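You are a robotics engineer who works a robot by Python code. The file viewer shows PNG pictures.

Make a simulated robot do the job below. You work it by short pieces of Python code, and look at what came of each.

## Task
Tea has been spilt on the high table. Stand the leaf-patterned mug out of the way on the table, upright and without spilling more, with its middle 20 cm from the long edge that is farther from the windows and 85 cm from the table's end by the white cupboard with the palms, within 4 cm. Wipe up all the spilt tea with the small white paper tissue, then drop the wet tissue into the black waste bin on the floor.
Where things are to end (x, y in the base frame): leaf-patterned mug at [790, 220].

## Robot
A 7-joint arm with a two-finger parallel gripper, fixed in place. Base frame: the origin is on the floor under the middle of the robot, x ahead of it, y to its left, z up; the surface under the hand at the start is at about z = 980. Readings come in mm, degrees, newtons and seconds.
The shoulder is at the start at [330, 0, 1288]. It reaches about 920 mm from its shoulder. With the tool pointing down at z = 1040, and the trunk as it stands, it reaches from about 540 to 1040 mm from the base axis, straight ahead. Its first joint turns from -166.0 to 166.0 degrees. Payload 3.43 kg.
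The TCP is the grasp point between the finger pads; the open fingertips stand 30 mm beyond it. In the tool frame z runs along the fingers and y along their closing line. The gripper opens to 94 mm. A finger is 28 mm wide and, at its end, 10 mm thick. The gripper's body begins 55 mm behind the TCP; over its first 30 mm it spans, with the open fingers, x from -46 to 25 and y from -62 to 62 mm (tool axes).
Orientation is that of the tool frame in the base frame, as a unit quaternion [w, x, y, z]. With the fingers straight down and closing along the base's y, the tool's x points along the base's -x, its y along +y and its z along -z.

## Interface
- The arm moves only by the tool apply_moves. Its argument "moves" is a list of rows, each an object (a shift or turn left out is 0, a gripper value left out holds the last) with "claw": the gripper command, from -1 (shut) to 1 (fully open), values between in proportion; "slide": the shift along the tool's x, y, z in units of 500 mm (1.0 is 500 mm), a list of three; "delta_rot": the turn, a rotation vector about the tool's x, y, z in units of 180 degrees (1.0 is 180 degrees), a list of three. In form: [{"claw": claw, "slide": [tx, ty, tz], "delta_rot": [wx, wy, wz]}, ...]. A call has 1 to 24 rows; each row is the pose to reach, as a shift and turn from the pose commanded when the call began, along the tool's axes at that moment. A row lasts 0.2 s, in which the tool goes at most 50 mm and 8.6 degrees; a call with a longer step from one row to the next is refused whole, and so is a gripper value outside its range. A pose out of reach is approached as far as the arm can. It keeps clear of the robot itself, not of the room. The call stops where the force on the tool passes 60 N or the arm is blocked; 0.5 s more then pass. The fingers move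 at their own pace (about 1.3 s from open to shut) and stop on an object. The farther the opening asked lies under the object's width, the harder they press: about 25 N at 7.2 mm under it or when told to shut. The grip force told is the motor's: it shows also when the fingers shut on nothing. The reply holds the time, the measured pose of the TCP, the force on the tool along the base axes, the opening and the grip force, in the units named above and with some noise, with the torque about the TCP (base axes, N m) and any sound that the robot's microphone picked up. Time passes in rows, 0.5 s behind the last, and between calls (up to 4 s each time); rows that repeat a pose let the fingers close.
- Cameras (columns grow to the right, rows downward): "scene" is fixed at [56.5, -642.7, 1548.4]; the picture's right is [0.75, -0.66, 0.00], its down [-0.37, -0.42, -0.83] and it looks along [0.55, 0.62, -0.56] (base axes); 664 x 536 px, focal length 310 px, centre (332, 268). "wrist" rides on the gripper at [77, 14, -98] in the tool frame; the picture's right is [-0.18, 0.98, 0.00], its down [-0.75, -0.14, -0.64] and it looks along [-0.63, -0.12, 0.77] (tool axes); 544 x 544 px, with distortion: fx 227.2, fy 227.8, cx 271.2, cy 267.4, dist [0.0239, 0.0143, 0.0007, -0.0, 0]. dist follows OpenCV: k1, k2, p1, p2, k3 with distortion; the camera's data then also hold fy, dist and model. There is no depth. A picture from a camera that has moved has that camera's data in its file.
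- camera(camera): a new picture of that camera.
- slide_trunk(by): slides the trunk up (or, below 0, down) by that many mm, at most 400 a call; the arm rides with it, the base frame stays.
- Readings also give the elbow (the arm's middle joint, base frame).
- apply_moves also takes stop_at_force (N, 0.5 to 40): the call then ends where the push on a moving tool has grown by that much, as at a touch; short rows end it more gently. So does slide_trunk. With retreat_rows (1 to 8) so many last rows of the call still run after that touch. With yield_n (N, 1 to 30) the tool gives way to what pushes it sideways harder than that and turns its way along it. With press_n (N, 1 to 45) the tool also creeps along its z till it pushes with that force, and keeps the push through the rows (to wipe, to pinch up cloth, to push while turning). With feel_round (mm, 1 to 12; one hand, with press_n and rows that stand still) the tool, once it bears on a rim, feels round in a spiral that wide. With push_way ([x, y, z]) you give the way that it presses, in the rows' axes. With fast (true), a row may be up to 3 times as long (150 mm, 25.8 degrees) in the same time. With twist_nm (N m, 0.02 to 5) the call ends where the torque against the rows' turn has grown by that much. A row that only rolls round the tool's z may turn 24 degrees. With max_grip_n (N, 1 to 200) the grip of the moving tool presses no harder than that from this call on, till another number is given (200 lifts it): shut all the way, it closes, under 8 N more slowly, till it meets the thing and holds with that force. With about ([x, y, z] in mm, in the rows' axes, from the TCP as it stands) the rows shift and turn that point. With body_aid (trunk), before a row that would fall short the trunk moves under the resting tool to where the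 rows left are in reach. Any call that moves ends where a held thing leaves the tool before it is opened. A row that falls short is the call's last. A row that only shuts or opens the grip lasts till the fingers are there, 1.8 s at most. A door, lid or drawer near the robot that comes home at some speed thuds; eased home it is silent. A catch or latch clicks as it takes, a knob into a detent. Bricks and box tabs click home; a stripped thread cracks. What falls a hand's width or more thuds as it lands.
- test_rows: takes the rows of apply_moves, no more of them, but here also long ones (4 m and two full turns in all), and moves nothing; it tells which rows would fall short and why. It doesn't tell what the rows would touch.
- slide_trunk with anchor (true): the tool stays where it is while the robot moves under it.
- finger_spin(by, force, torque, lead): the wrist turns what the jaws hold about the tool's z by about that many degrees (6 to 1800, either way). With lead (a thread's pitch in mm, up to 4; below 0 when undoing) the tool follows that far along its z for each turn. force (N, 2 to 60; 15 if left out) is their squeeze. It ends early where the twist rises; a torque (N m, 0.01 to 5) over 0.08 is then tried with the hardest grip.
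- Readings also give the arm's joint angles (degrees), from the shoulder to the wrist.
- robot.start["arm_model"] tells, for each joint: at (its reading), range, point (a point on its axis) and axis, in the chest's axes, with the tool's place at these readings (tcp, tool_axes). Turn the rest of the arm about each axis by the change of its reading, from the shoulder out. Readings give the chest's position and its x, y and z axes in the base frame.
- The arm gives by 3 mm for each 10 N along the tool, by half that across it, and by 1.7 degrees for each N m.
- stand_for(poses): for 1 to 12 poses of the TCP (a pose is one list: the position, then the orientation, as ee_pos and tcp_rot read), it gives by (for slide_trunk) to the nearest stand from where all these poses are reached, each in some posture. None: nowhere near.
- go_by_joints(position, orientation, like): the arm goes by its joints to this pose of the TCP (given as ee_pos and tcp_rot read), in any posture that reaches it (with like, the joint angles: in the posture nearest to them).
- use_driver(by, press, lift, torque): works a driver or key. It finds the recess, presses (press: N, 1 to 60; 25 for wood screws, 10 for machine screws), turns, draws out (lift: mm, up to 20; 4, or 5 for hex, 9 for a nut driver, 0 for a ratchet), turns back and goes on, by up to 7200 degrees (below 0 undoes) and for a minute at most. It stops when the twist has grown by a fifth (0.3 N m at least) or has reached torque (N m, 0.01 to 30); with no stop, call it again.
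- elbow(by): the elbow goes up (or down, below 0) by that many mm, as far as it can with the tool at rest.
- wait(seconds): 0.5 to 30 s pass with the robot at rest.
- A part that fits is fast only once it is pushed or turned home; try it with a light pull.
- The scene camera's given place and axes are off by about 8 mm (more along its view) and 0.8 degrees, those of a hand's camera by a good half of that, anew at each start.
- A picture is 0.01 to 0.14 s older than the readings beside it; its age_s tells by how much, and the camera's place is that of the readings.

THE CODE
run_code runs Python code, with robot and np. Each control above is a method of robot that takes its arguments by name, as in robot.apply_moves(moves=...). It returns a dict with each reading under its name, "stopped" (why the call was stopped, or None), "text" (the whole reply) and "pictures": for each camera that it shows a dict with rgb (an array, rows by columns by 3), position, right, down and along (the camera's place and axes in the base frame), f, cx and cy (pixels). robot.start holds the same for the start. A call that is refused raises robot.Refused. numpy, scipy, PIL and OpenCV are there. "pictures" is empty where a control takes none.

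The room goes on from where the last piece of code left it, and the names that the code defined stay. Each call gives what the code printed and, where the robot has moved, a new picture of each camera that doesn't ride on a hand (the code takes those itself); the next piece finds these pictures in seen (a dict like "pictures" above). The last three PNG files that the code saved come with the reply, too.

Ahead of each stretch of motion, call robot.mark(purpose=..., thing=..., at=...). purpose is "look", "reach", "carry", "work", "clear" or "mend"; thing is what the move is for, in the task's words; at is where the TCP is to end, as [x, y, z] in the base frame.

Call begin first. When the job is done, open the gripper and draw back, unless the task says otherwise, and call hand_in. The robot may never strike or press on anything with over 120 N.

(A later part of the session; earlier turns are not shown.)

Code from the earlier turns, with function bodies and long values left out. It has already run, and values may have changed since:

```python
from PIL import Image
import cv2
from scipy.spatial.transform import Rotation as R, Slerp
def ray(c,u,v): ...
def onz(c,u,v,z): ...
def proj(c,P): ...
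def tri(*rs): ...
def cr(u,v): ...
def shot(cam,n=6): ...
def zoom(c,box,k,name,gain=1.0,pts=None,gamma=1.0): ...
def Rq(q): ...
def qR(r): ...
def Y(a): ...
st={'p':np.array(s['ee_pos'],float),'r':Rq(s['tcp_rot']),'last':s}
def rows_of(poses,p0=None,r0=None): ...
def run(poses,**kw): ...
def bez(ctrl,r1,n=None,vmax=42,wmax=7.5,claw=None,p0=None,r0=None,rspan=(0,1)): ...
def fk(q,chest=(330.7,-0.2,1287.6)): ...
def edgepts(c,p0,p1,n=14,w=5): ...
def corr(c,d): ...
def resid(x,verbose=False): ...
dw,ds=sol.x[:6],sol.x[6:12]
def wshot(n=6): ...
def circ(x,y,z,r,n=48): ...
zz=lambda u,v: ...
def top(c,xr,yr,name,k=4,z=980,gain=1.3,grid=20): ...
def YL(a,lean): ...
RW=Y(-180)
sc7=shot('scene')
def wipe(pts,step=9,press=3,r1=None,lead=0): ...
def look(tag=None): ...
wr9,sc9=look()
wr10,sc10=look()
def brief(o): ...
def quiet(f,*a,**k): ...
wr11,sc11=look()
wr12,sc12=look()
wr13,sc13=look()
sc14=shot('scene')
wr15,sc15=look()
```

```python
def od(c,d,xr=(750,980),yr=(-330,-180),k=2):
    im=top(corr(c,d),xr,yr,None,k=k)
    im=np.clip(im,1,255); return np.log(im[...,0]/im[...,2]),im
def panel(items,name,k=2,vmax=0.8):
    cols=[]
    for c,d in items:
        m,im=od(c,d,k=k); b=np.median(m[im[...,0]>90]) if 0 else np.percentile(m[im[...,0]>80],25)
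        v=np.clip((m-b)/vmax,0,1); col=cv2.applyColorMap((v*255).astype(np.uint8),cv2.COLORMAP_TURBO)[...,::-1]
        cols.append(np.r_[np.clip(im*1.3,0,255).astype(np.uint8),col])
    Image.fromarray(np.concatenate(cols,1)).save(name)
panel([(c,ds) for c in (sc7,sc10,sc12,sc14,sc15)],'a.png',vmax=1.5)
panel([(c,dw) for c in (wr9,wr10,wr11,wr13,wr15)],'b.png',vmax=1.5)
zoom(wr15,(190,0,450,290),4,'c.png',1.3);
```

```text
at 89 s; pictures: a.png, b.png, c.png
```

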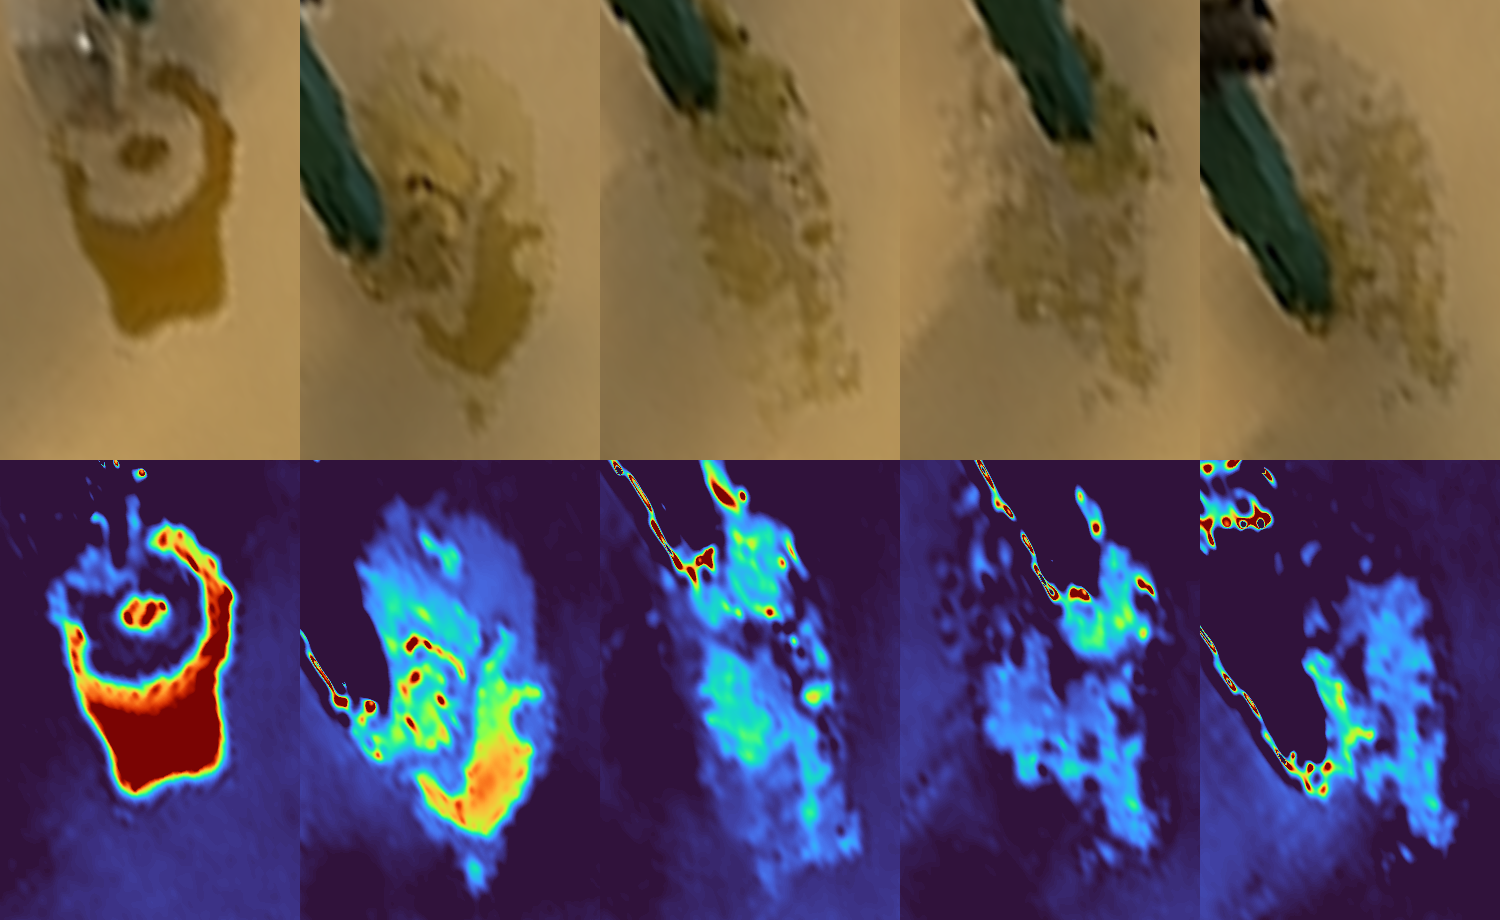

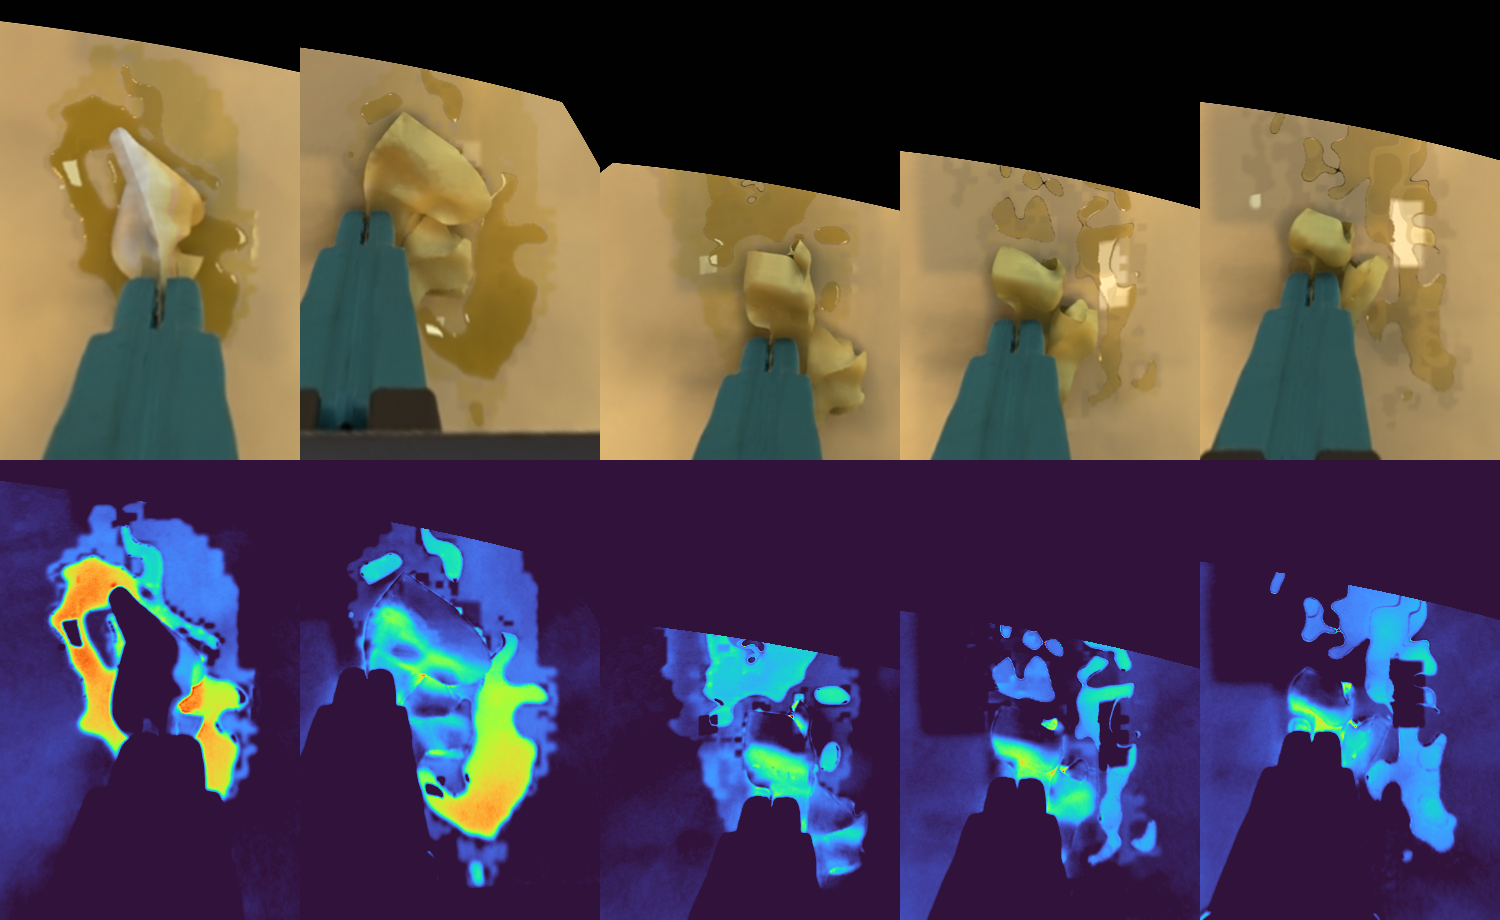

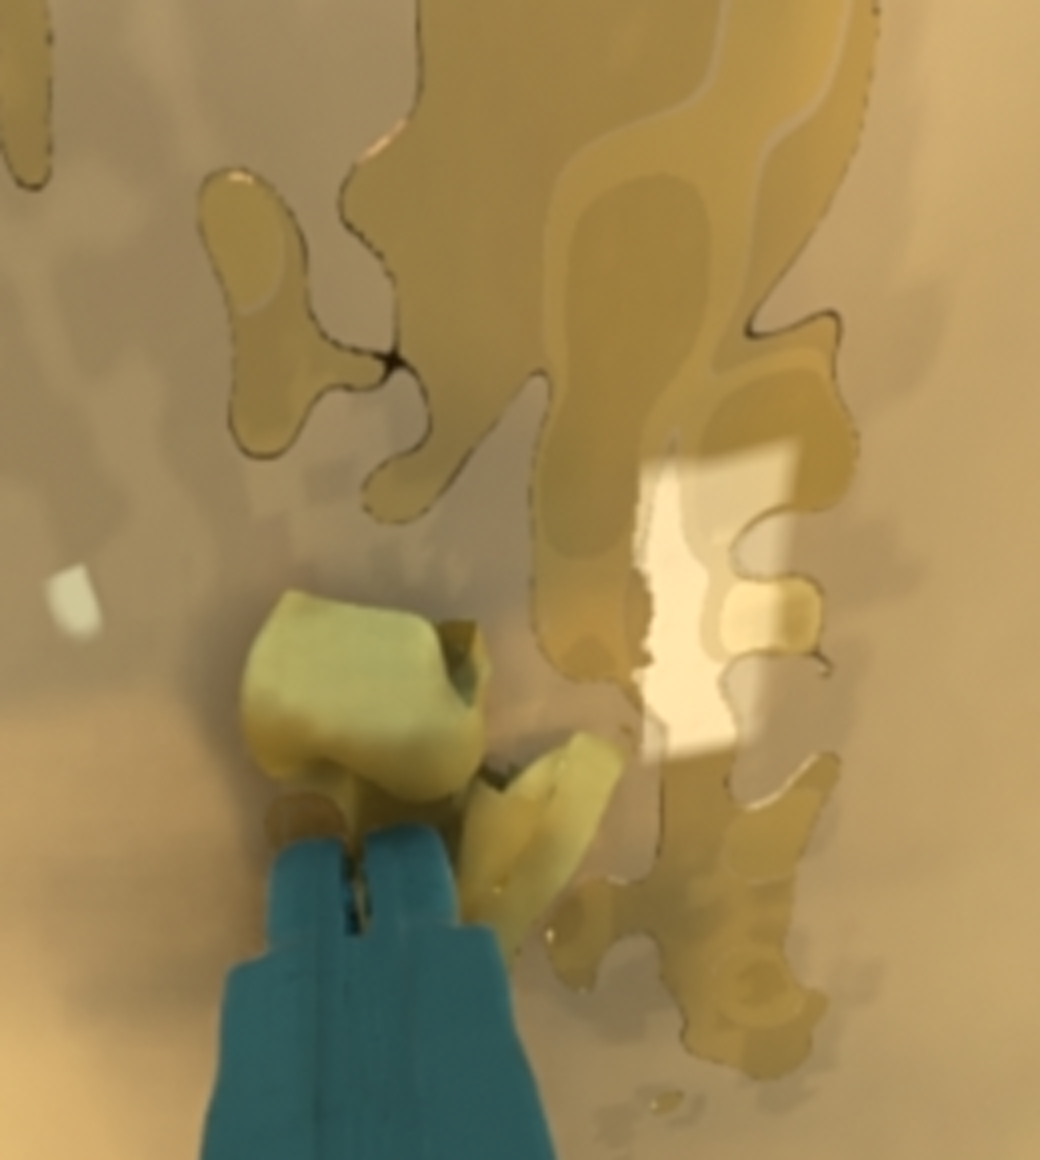

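```python
robot.mark(purpose='work',thing='spilt tea',at=[815,-285,1085])
o=quiet(run,bez([[829,-240,1065],[815,-285,1085]],RW,vmax=20,claw=-1))
wr16,sc16=look()
```

```text
{'clock': 90.9, 'ee_pos': [817.0, -283.8, 1084.8], 'wrist_force': [-0.1, -0.3, 1.0], 'grip_width': 1.9, 'stopped': None, 'elbow': [501.8, -316.3, 1387.6], 'joint angles': [66.9, 107.8, -116.6, 75.8, -64.6, 70.5, 0.5]}
at 92 s; pictures: scene, a.png, b.png, c.png
```

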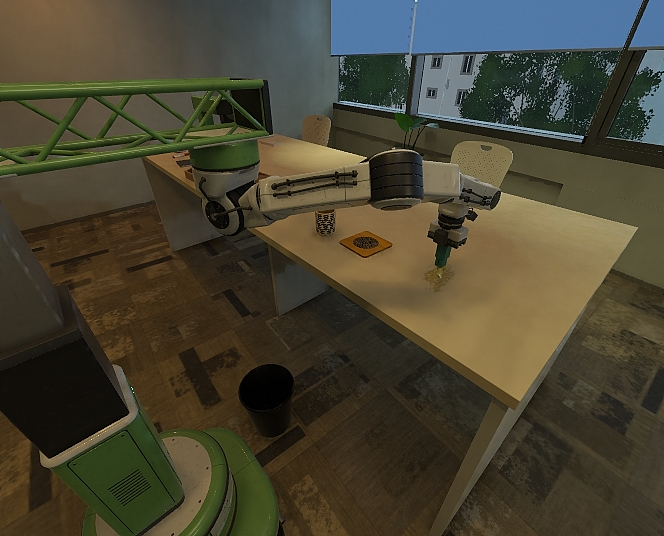

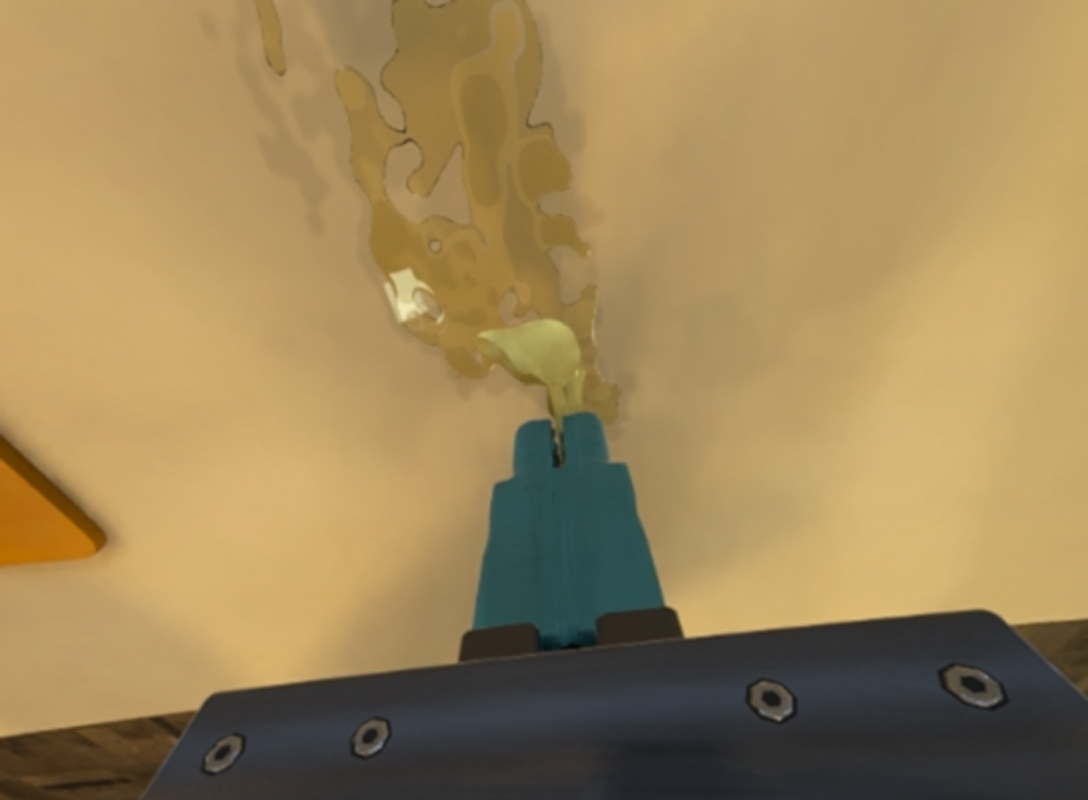

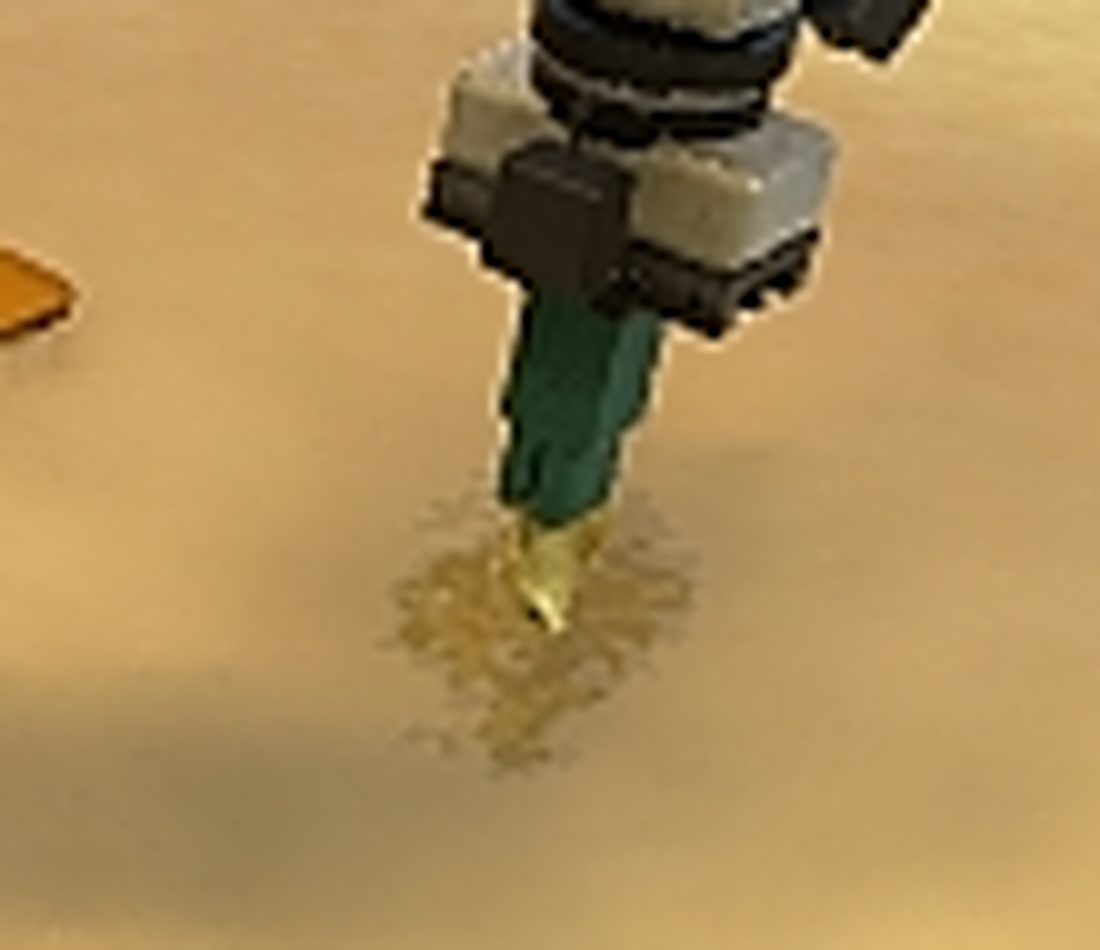

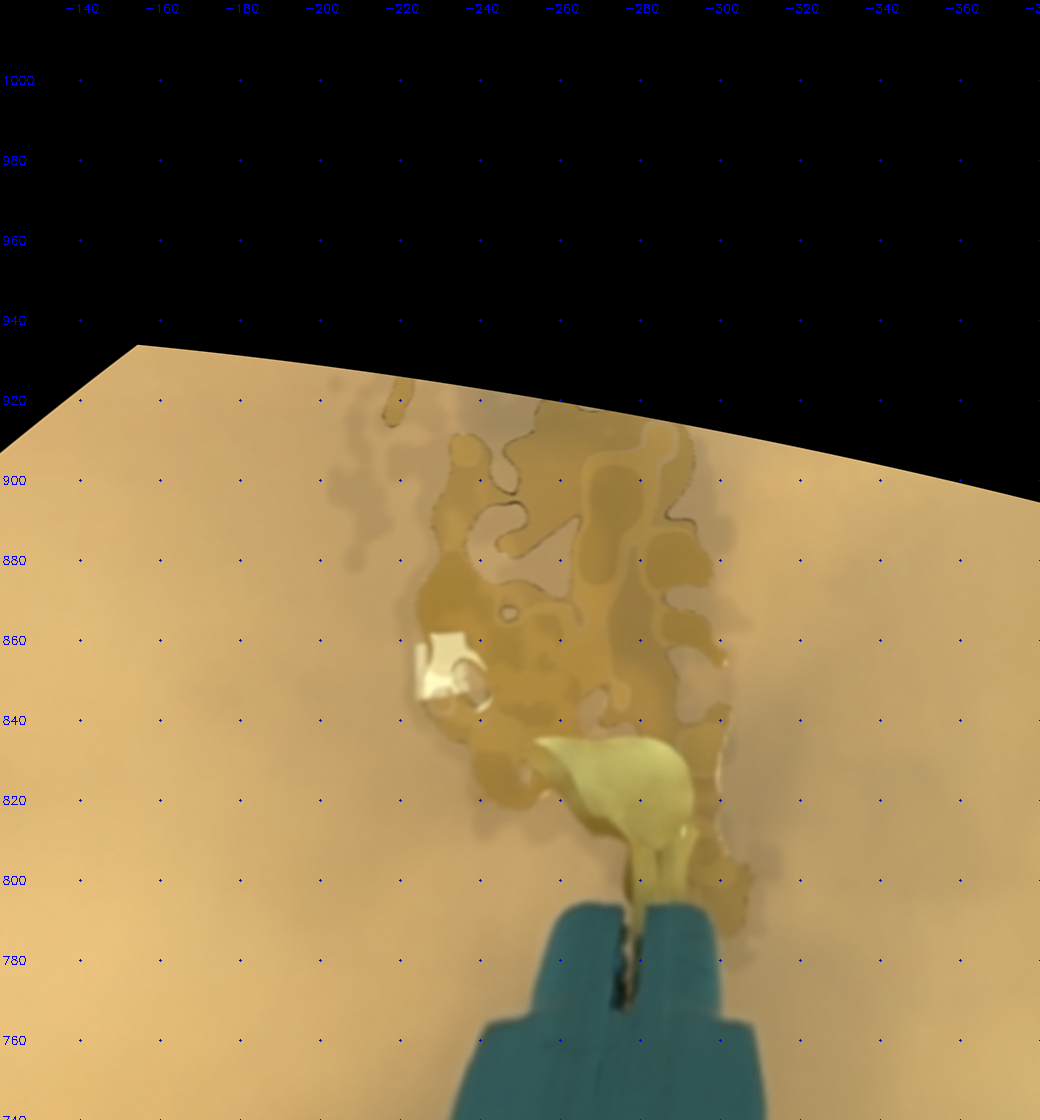

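```python
robot.mark(purpose='work',thing='spilt tea',at=[870,-280,1012])
o=quiet(run,bez([[806,-292,1050],[812,-291,1017]],RW,vmax=16,claw=-1))
o=quiet(run,[([812,-291,1014],RW,-1)]*4,press_n=1)
o=quiet(robot.wait,seconds=7)
wrB=shot('wrist')
o=quiet(wipe,[(840,-287),(875,-278)],step=1.6,press=1)
wr17,sc17=look()
panel([(c,ds) for c in (sc14,sc15,sc16,sc17)]+[(wrB,dw)],'c.png',vmax=1.0)
```

```text
{'clock': 93.1, 'ee_pos': [812.5, -290.1, 1015.7], 'wrist_force': [-0.4, -0.5, -0.2], 'grip_width': 1.9, 'stopped': None, 'elbow': [507.9, -323.0, 1345.0], 'joint angles': [66.0, 101.8, -120.0, 74.1, -68.5, 65.7, 0.6]}
{'clock': 94.2, 'ee_pos': [813.1, -290.3, 1013.4], 'wrist_force': [0.0, 0.1, 1.8], 'grip_width': 1.9, 'stopped': None, 'elbow': [507.4, -320.4, 1343.9], 'joint angles': [66.0, 101.5, -120.2, 74.1, -68.7, 65.5, 0.6]}
{'clock': 101.2, 'ee_pos': [813.1, -290.3, 1013.4], 'wrist_force': [0.3, 0.4, 1.8], 'grip_width': 1.9, 'stopped': None, 'elbow': [507.4, -320.4, 1343.9], 'joint angles': [66.0, 101.5, -120.2, 74.1, -68.7, 65.5, 0.6]}
{'clock': 110.0, 'ee_pos': [874.9, -277.8, 1012.8], 'wrist_force': [-1.1, 0.5, 0.0], 'grip_width': 1.9, 'stopped': None, 'elbow': [560.7, -287.2, 1323.9], 'joint angles': [56.5, 98.1, -119.8, 59.8, -66.8, 69.2, -3.2]}
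at 110 s; pictures: scene, a.png, b.png, c.png
```

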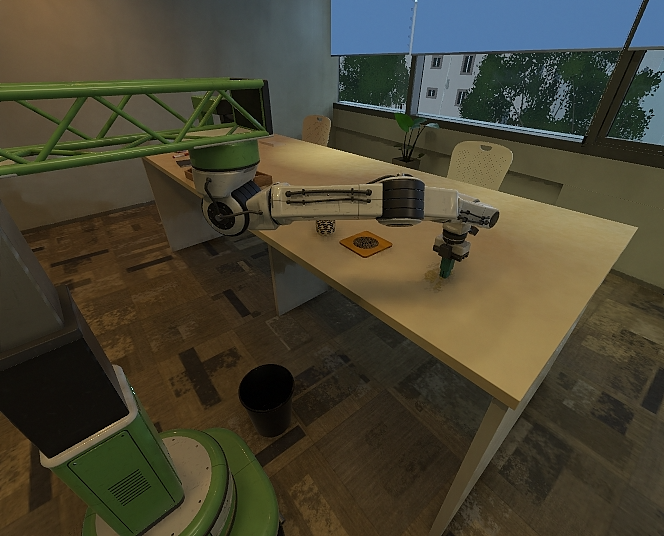

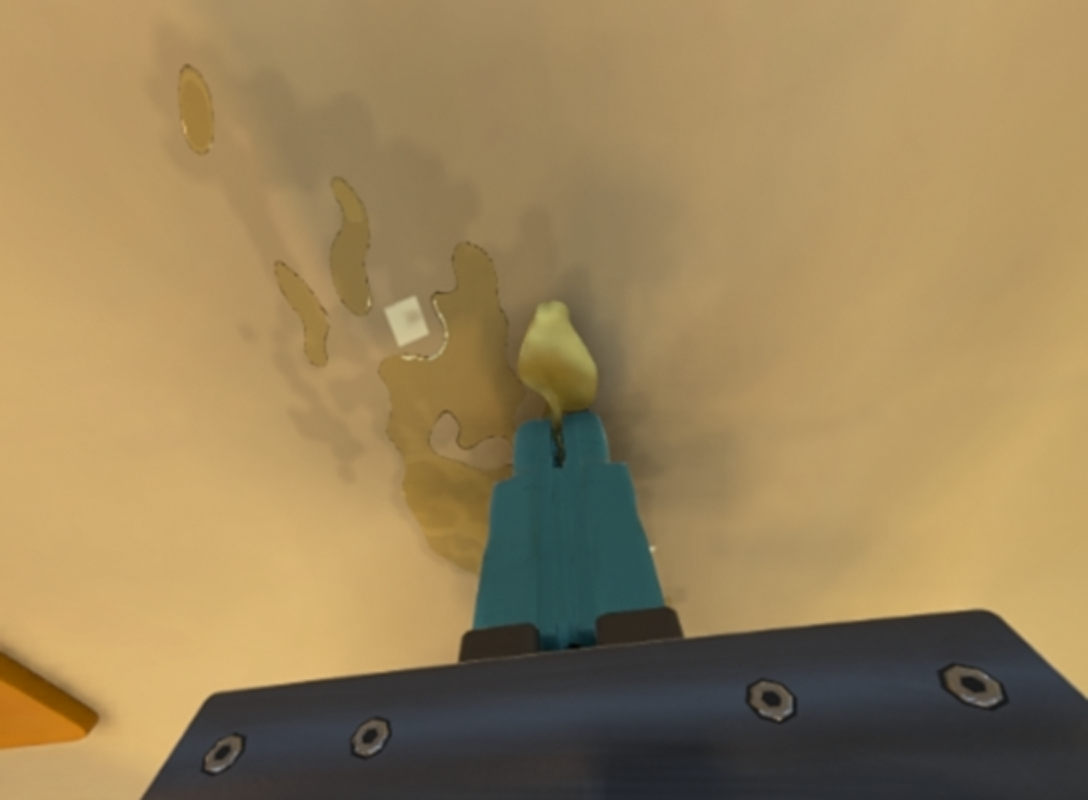

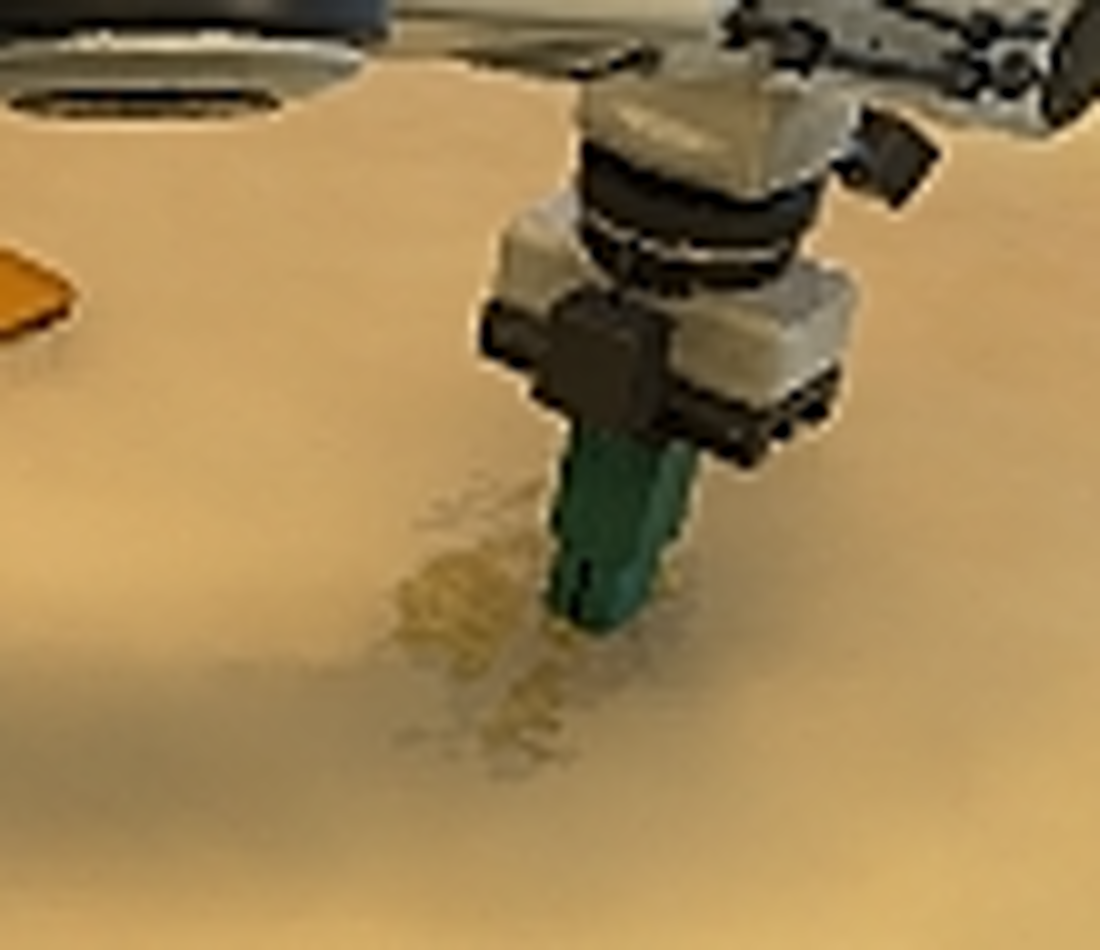

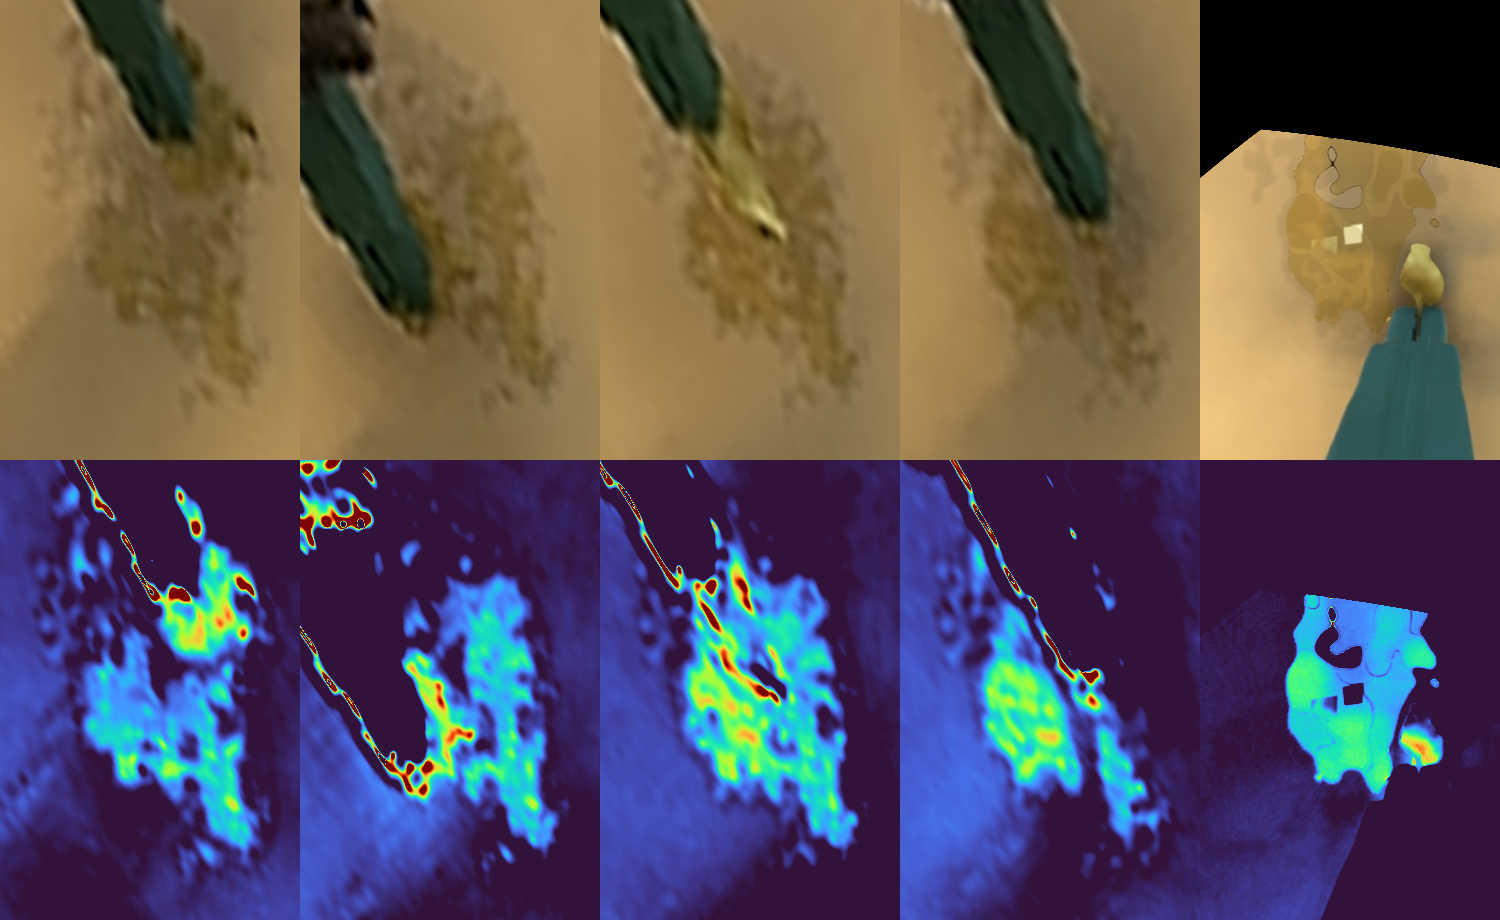

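```python
def glide(pts,z,step=1.8,r1=None):
    P=np.array([st['p'][:2]]+list(pts),float); z0=st['p'][2]
    L=np.r_[0,np.cumsum(np.linalg.norm(np.diff(P,axis=0),axis=1))]
    n=int(np.ceil(L[-1]/step)); ss=np.linspace(0,L[-1],n+1)[1:]
    Q=np.c_[np.interp(ss,L,P[:,0]),np.interp(ss,L,P[:,1]),z0+(z-z0)*np.clip(np.arange(1,n+1)/3,0,1)]
    r1=RW if r1 is None else r1
    sl=Slerp([0,1],R.concatenate([st['r'],r1]))
    items=[(q,sl((i+1)/n),-1) for i,q in enumerate(Q)]
    k=int(np.ceil(n/24)); m=int(np.ceil(n/k))
    for i in range(0,n,m):
        o=run(items[i:i+m])
        if o['stopped']: break
    return o
robot.mark(purpose='work',thing='spilt tea',at=[820,-248,1018])
o=quiet(glide,[(905,-274),(915,-258),(905,-242),(870,-238),(820,-248)],1018,step=2)
wr18,sc18=look()
```

```text
{'clock': 127.9, 'ee_pos': [820.4, -248.6, 1019.4], 'wrist_force': [-0.3, -0.2, -0.2], 'grip_width': 1.9, 'stopped': None, 'elbow': [524.2, -309.9, 1350.9], 'joint angles': [63.5, 102.6, -119.3, 78.1, -70.0, 64.9, 6.7]}
at 128 s; pictures: scene, a.png, b.png, c.png
```

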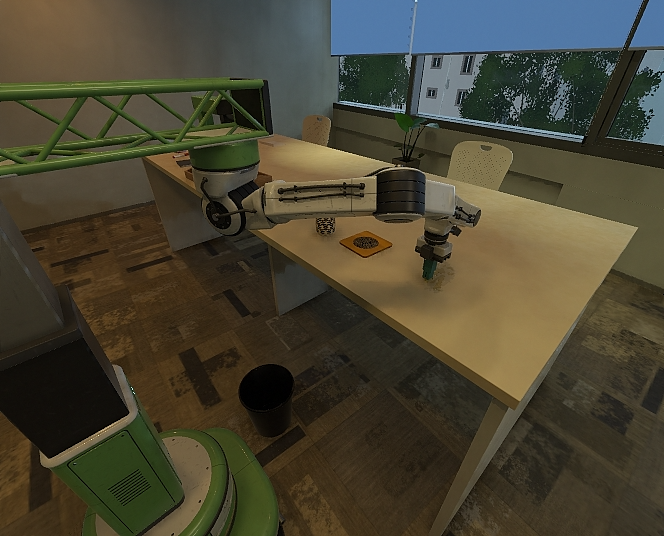

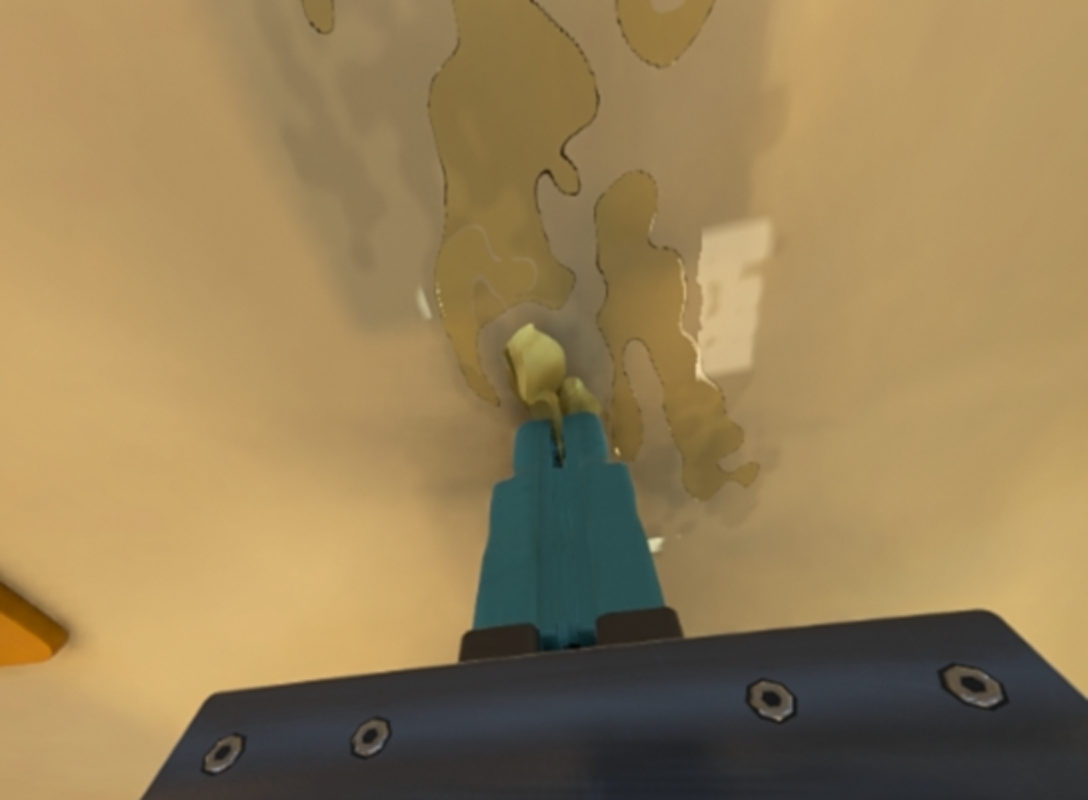

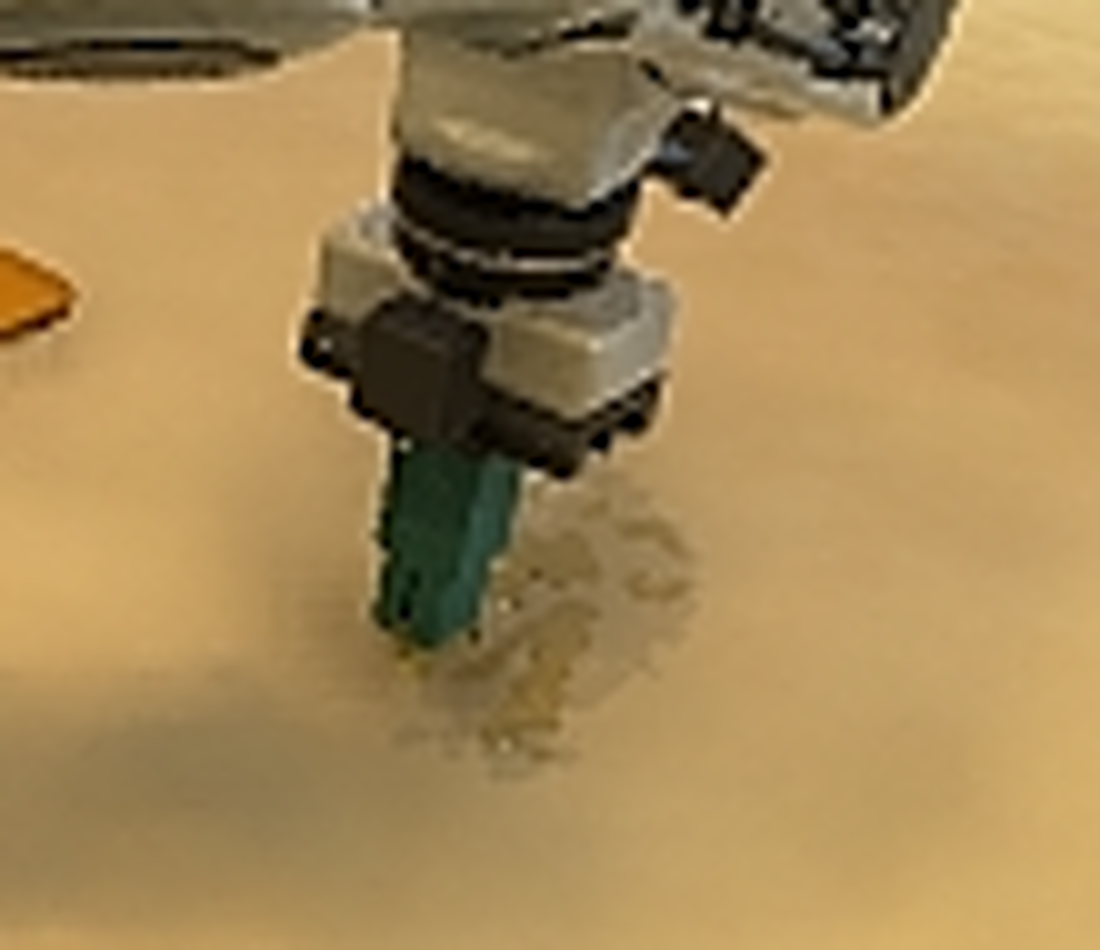

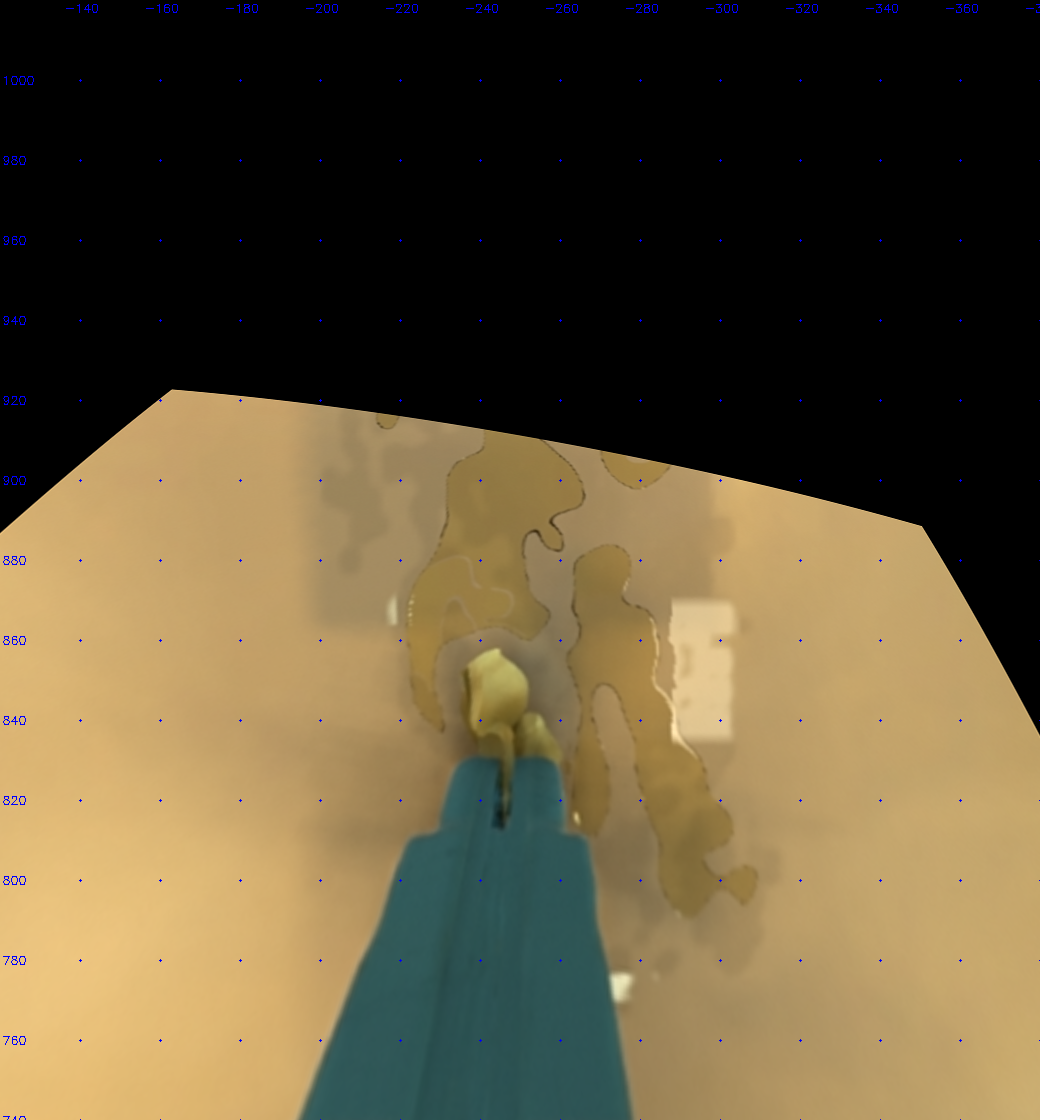

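```python
robot.mark(purpose='work',thing='spilt tea',at=[825,-240,1011])
o=quiet(run,[([816,-254,1015],RW,-1),([812,-260,1012.5],RW,-1)])
o=quiet(wipe,[(797,-280),(797,-297),(830,-288),(880,-273),(915,-278),(917,-256),(880,-240),(825,-240)],step=7,press=7)
wr19,sc19=look()
```

```text
{'clock': 128.7, 'ee_pos': [811.8, -260.6, 1014.0], 'wrist_force': [-1.0, -0.5, -0.3], 'grip_width': 1.9, 'stopped': None, 'elbow': [512.2, -315.7, 1349.1], 'joint angles': [65.0, 102.3, -119.6, 78.3, -70.3, 64.5, 5.4]}
{'clock': 137.9, 'ee_pos': [826.9, -239.8, 1012.5], 'wrist_force': [4.2, -0.7, 7.1], 'grip_width': 1.9, 'stopped': None, 'elbow': [527.4, -313.1, 1341.7], 'joint angles': [62.6, 101.6, -119.0, 77.8, -70.9, 64.5, 8.0]}
at 138 s; pictures: scene, a.png, b.png, c.png
```

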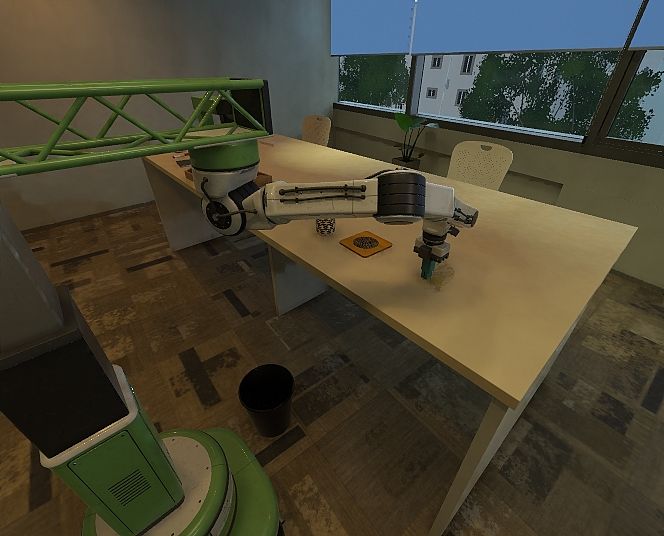

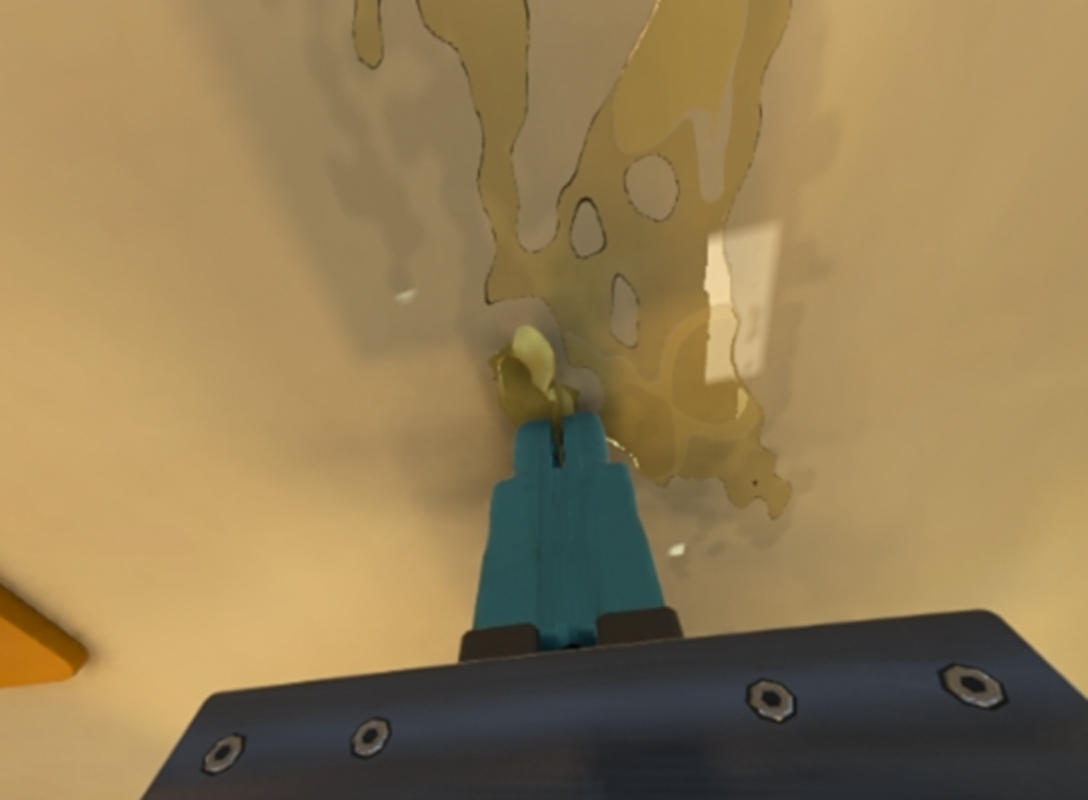

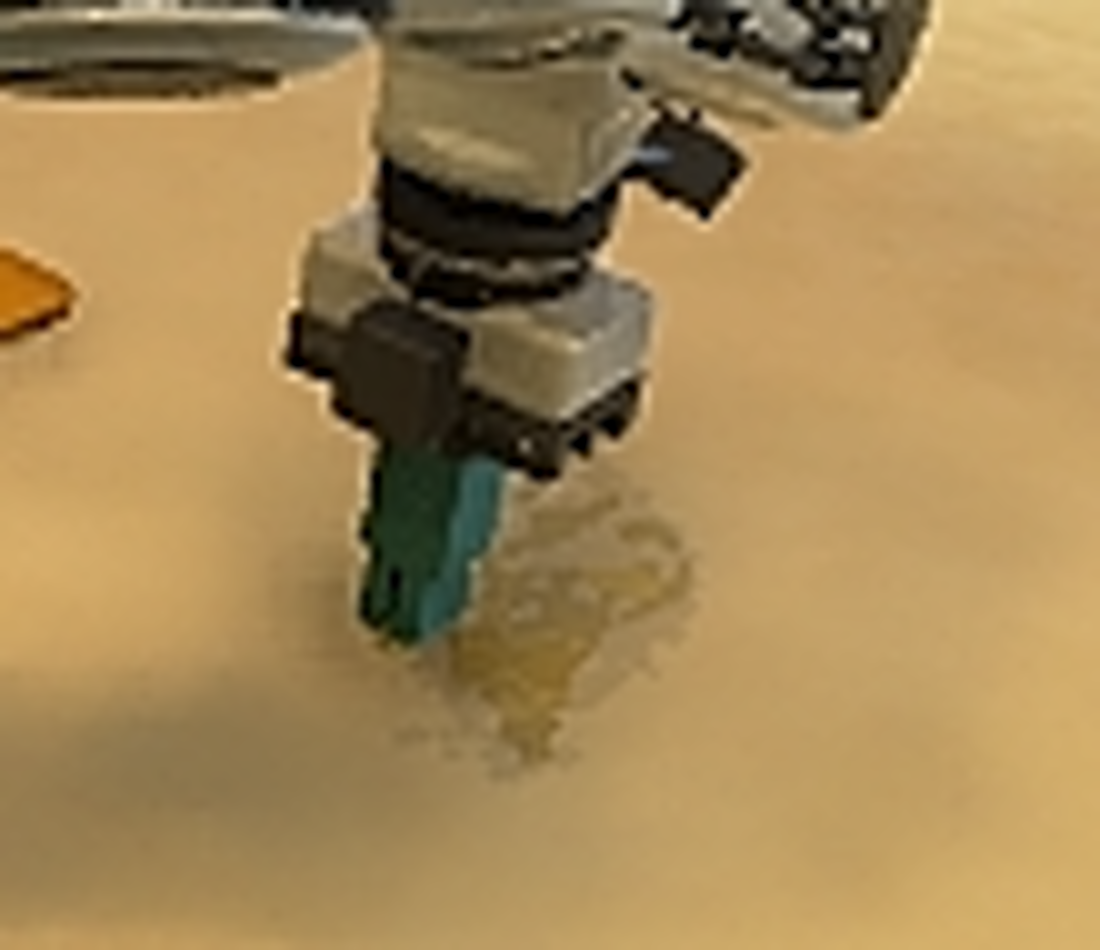

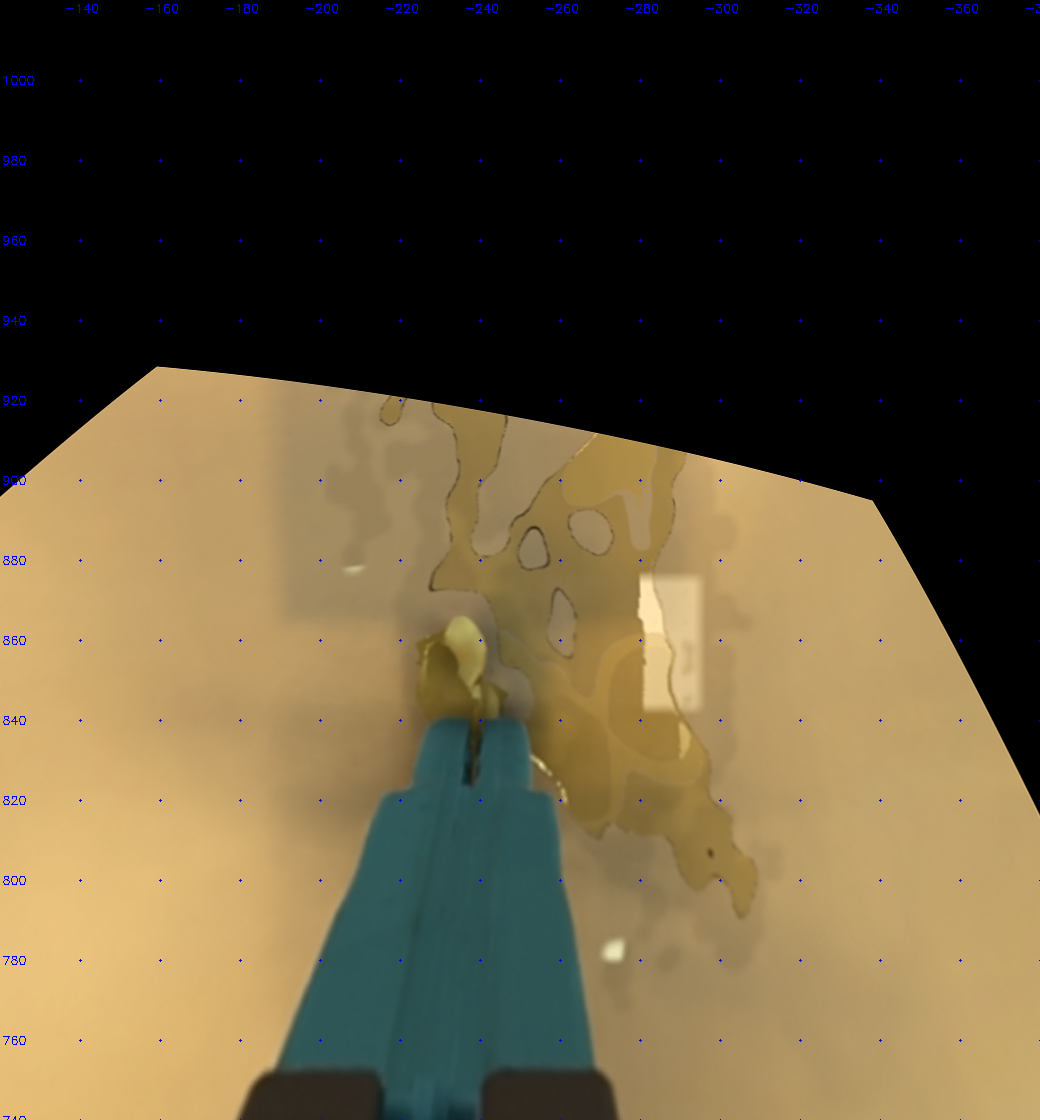

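```python
robot.mark(purpose='work',thing='spilt tea',at=[895,-273,1018])
o=quiet(run,bez([[828,-241,1050],[895,-273,1055],[895,-273,1018]],RW,vmax=18,claw=-1))
seq=[shot('wrist')]
for i in range(2):
    o=quiet(robot.wait,seconds=10); seq.append(shot('wrist'))
robot.mark(purpose='work',thing='spilt tea',at=[832,-275,1018])
o=quiet(run,bez([[895,-273,1055],[832,-275,1055],[832,-275,1018]],RW,vmax=18,claw=-1))
wr20,sc20=look()
panel([(c,dw) for c in [wr19]+seq+[wr20]],'b.png',vmax=0.7)
```

```text
{'clock': 139.9, 'ee_pos': [893.5, -273.7, 1013.5], 'wrist_force': [-0.1, 0.0, 0.8], 'grip_width': 1.9, 'stopped': None, 'elbow': [577.0, -278.8, 1314.7], 'joint angles': [53.4, 96.4, -118.8, 54.6, -67.3, 71.4, -4.4]}
{'clock': 150.0, 'ee_pos': [893.3, -273.9, 1013.7], 'wrist_force': [-0.6, 0.1, -0.7], 'grip_width': 1.9, 'stopped': None, 'elbow': [577.0, -278.8, 1314.7], 'joint angles': [53.5, 96.5, -118.8, 54.6, -67.3, 71.4, -4.3]}
{'clock': 160.0, 'ee_pos': [893.3, -273.9, 1013.7], 'wrist_force': [-0.9, 0.3, 0.6], 'grip_width': 1.9, 'stopped': None, 'elbow': [577.0, -278.8, 1314.7], 'joint angles': [53.5, 96.5, -118.8, 54.6, -67.3, 71.4, -4.3]}
{'clock': 161.8, 'ee_pos': [832.2, -274.8, 1018.1], 'wrist_force': [0.4, -0.3, -0.4], 'grip_width': 1.9, 'stopped': None, 'elbow': [526.1, -314.6, 1339.1], 'joint angles': [63.3, 100.4, -118.2, 71.7, -69.5, 67.6, 1.5]}
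at 162 s; pictures: scene, a.png, c.png, b.png
```

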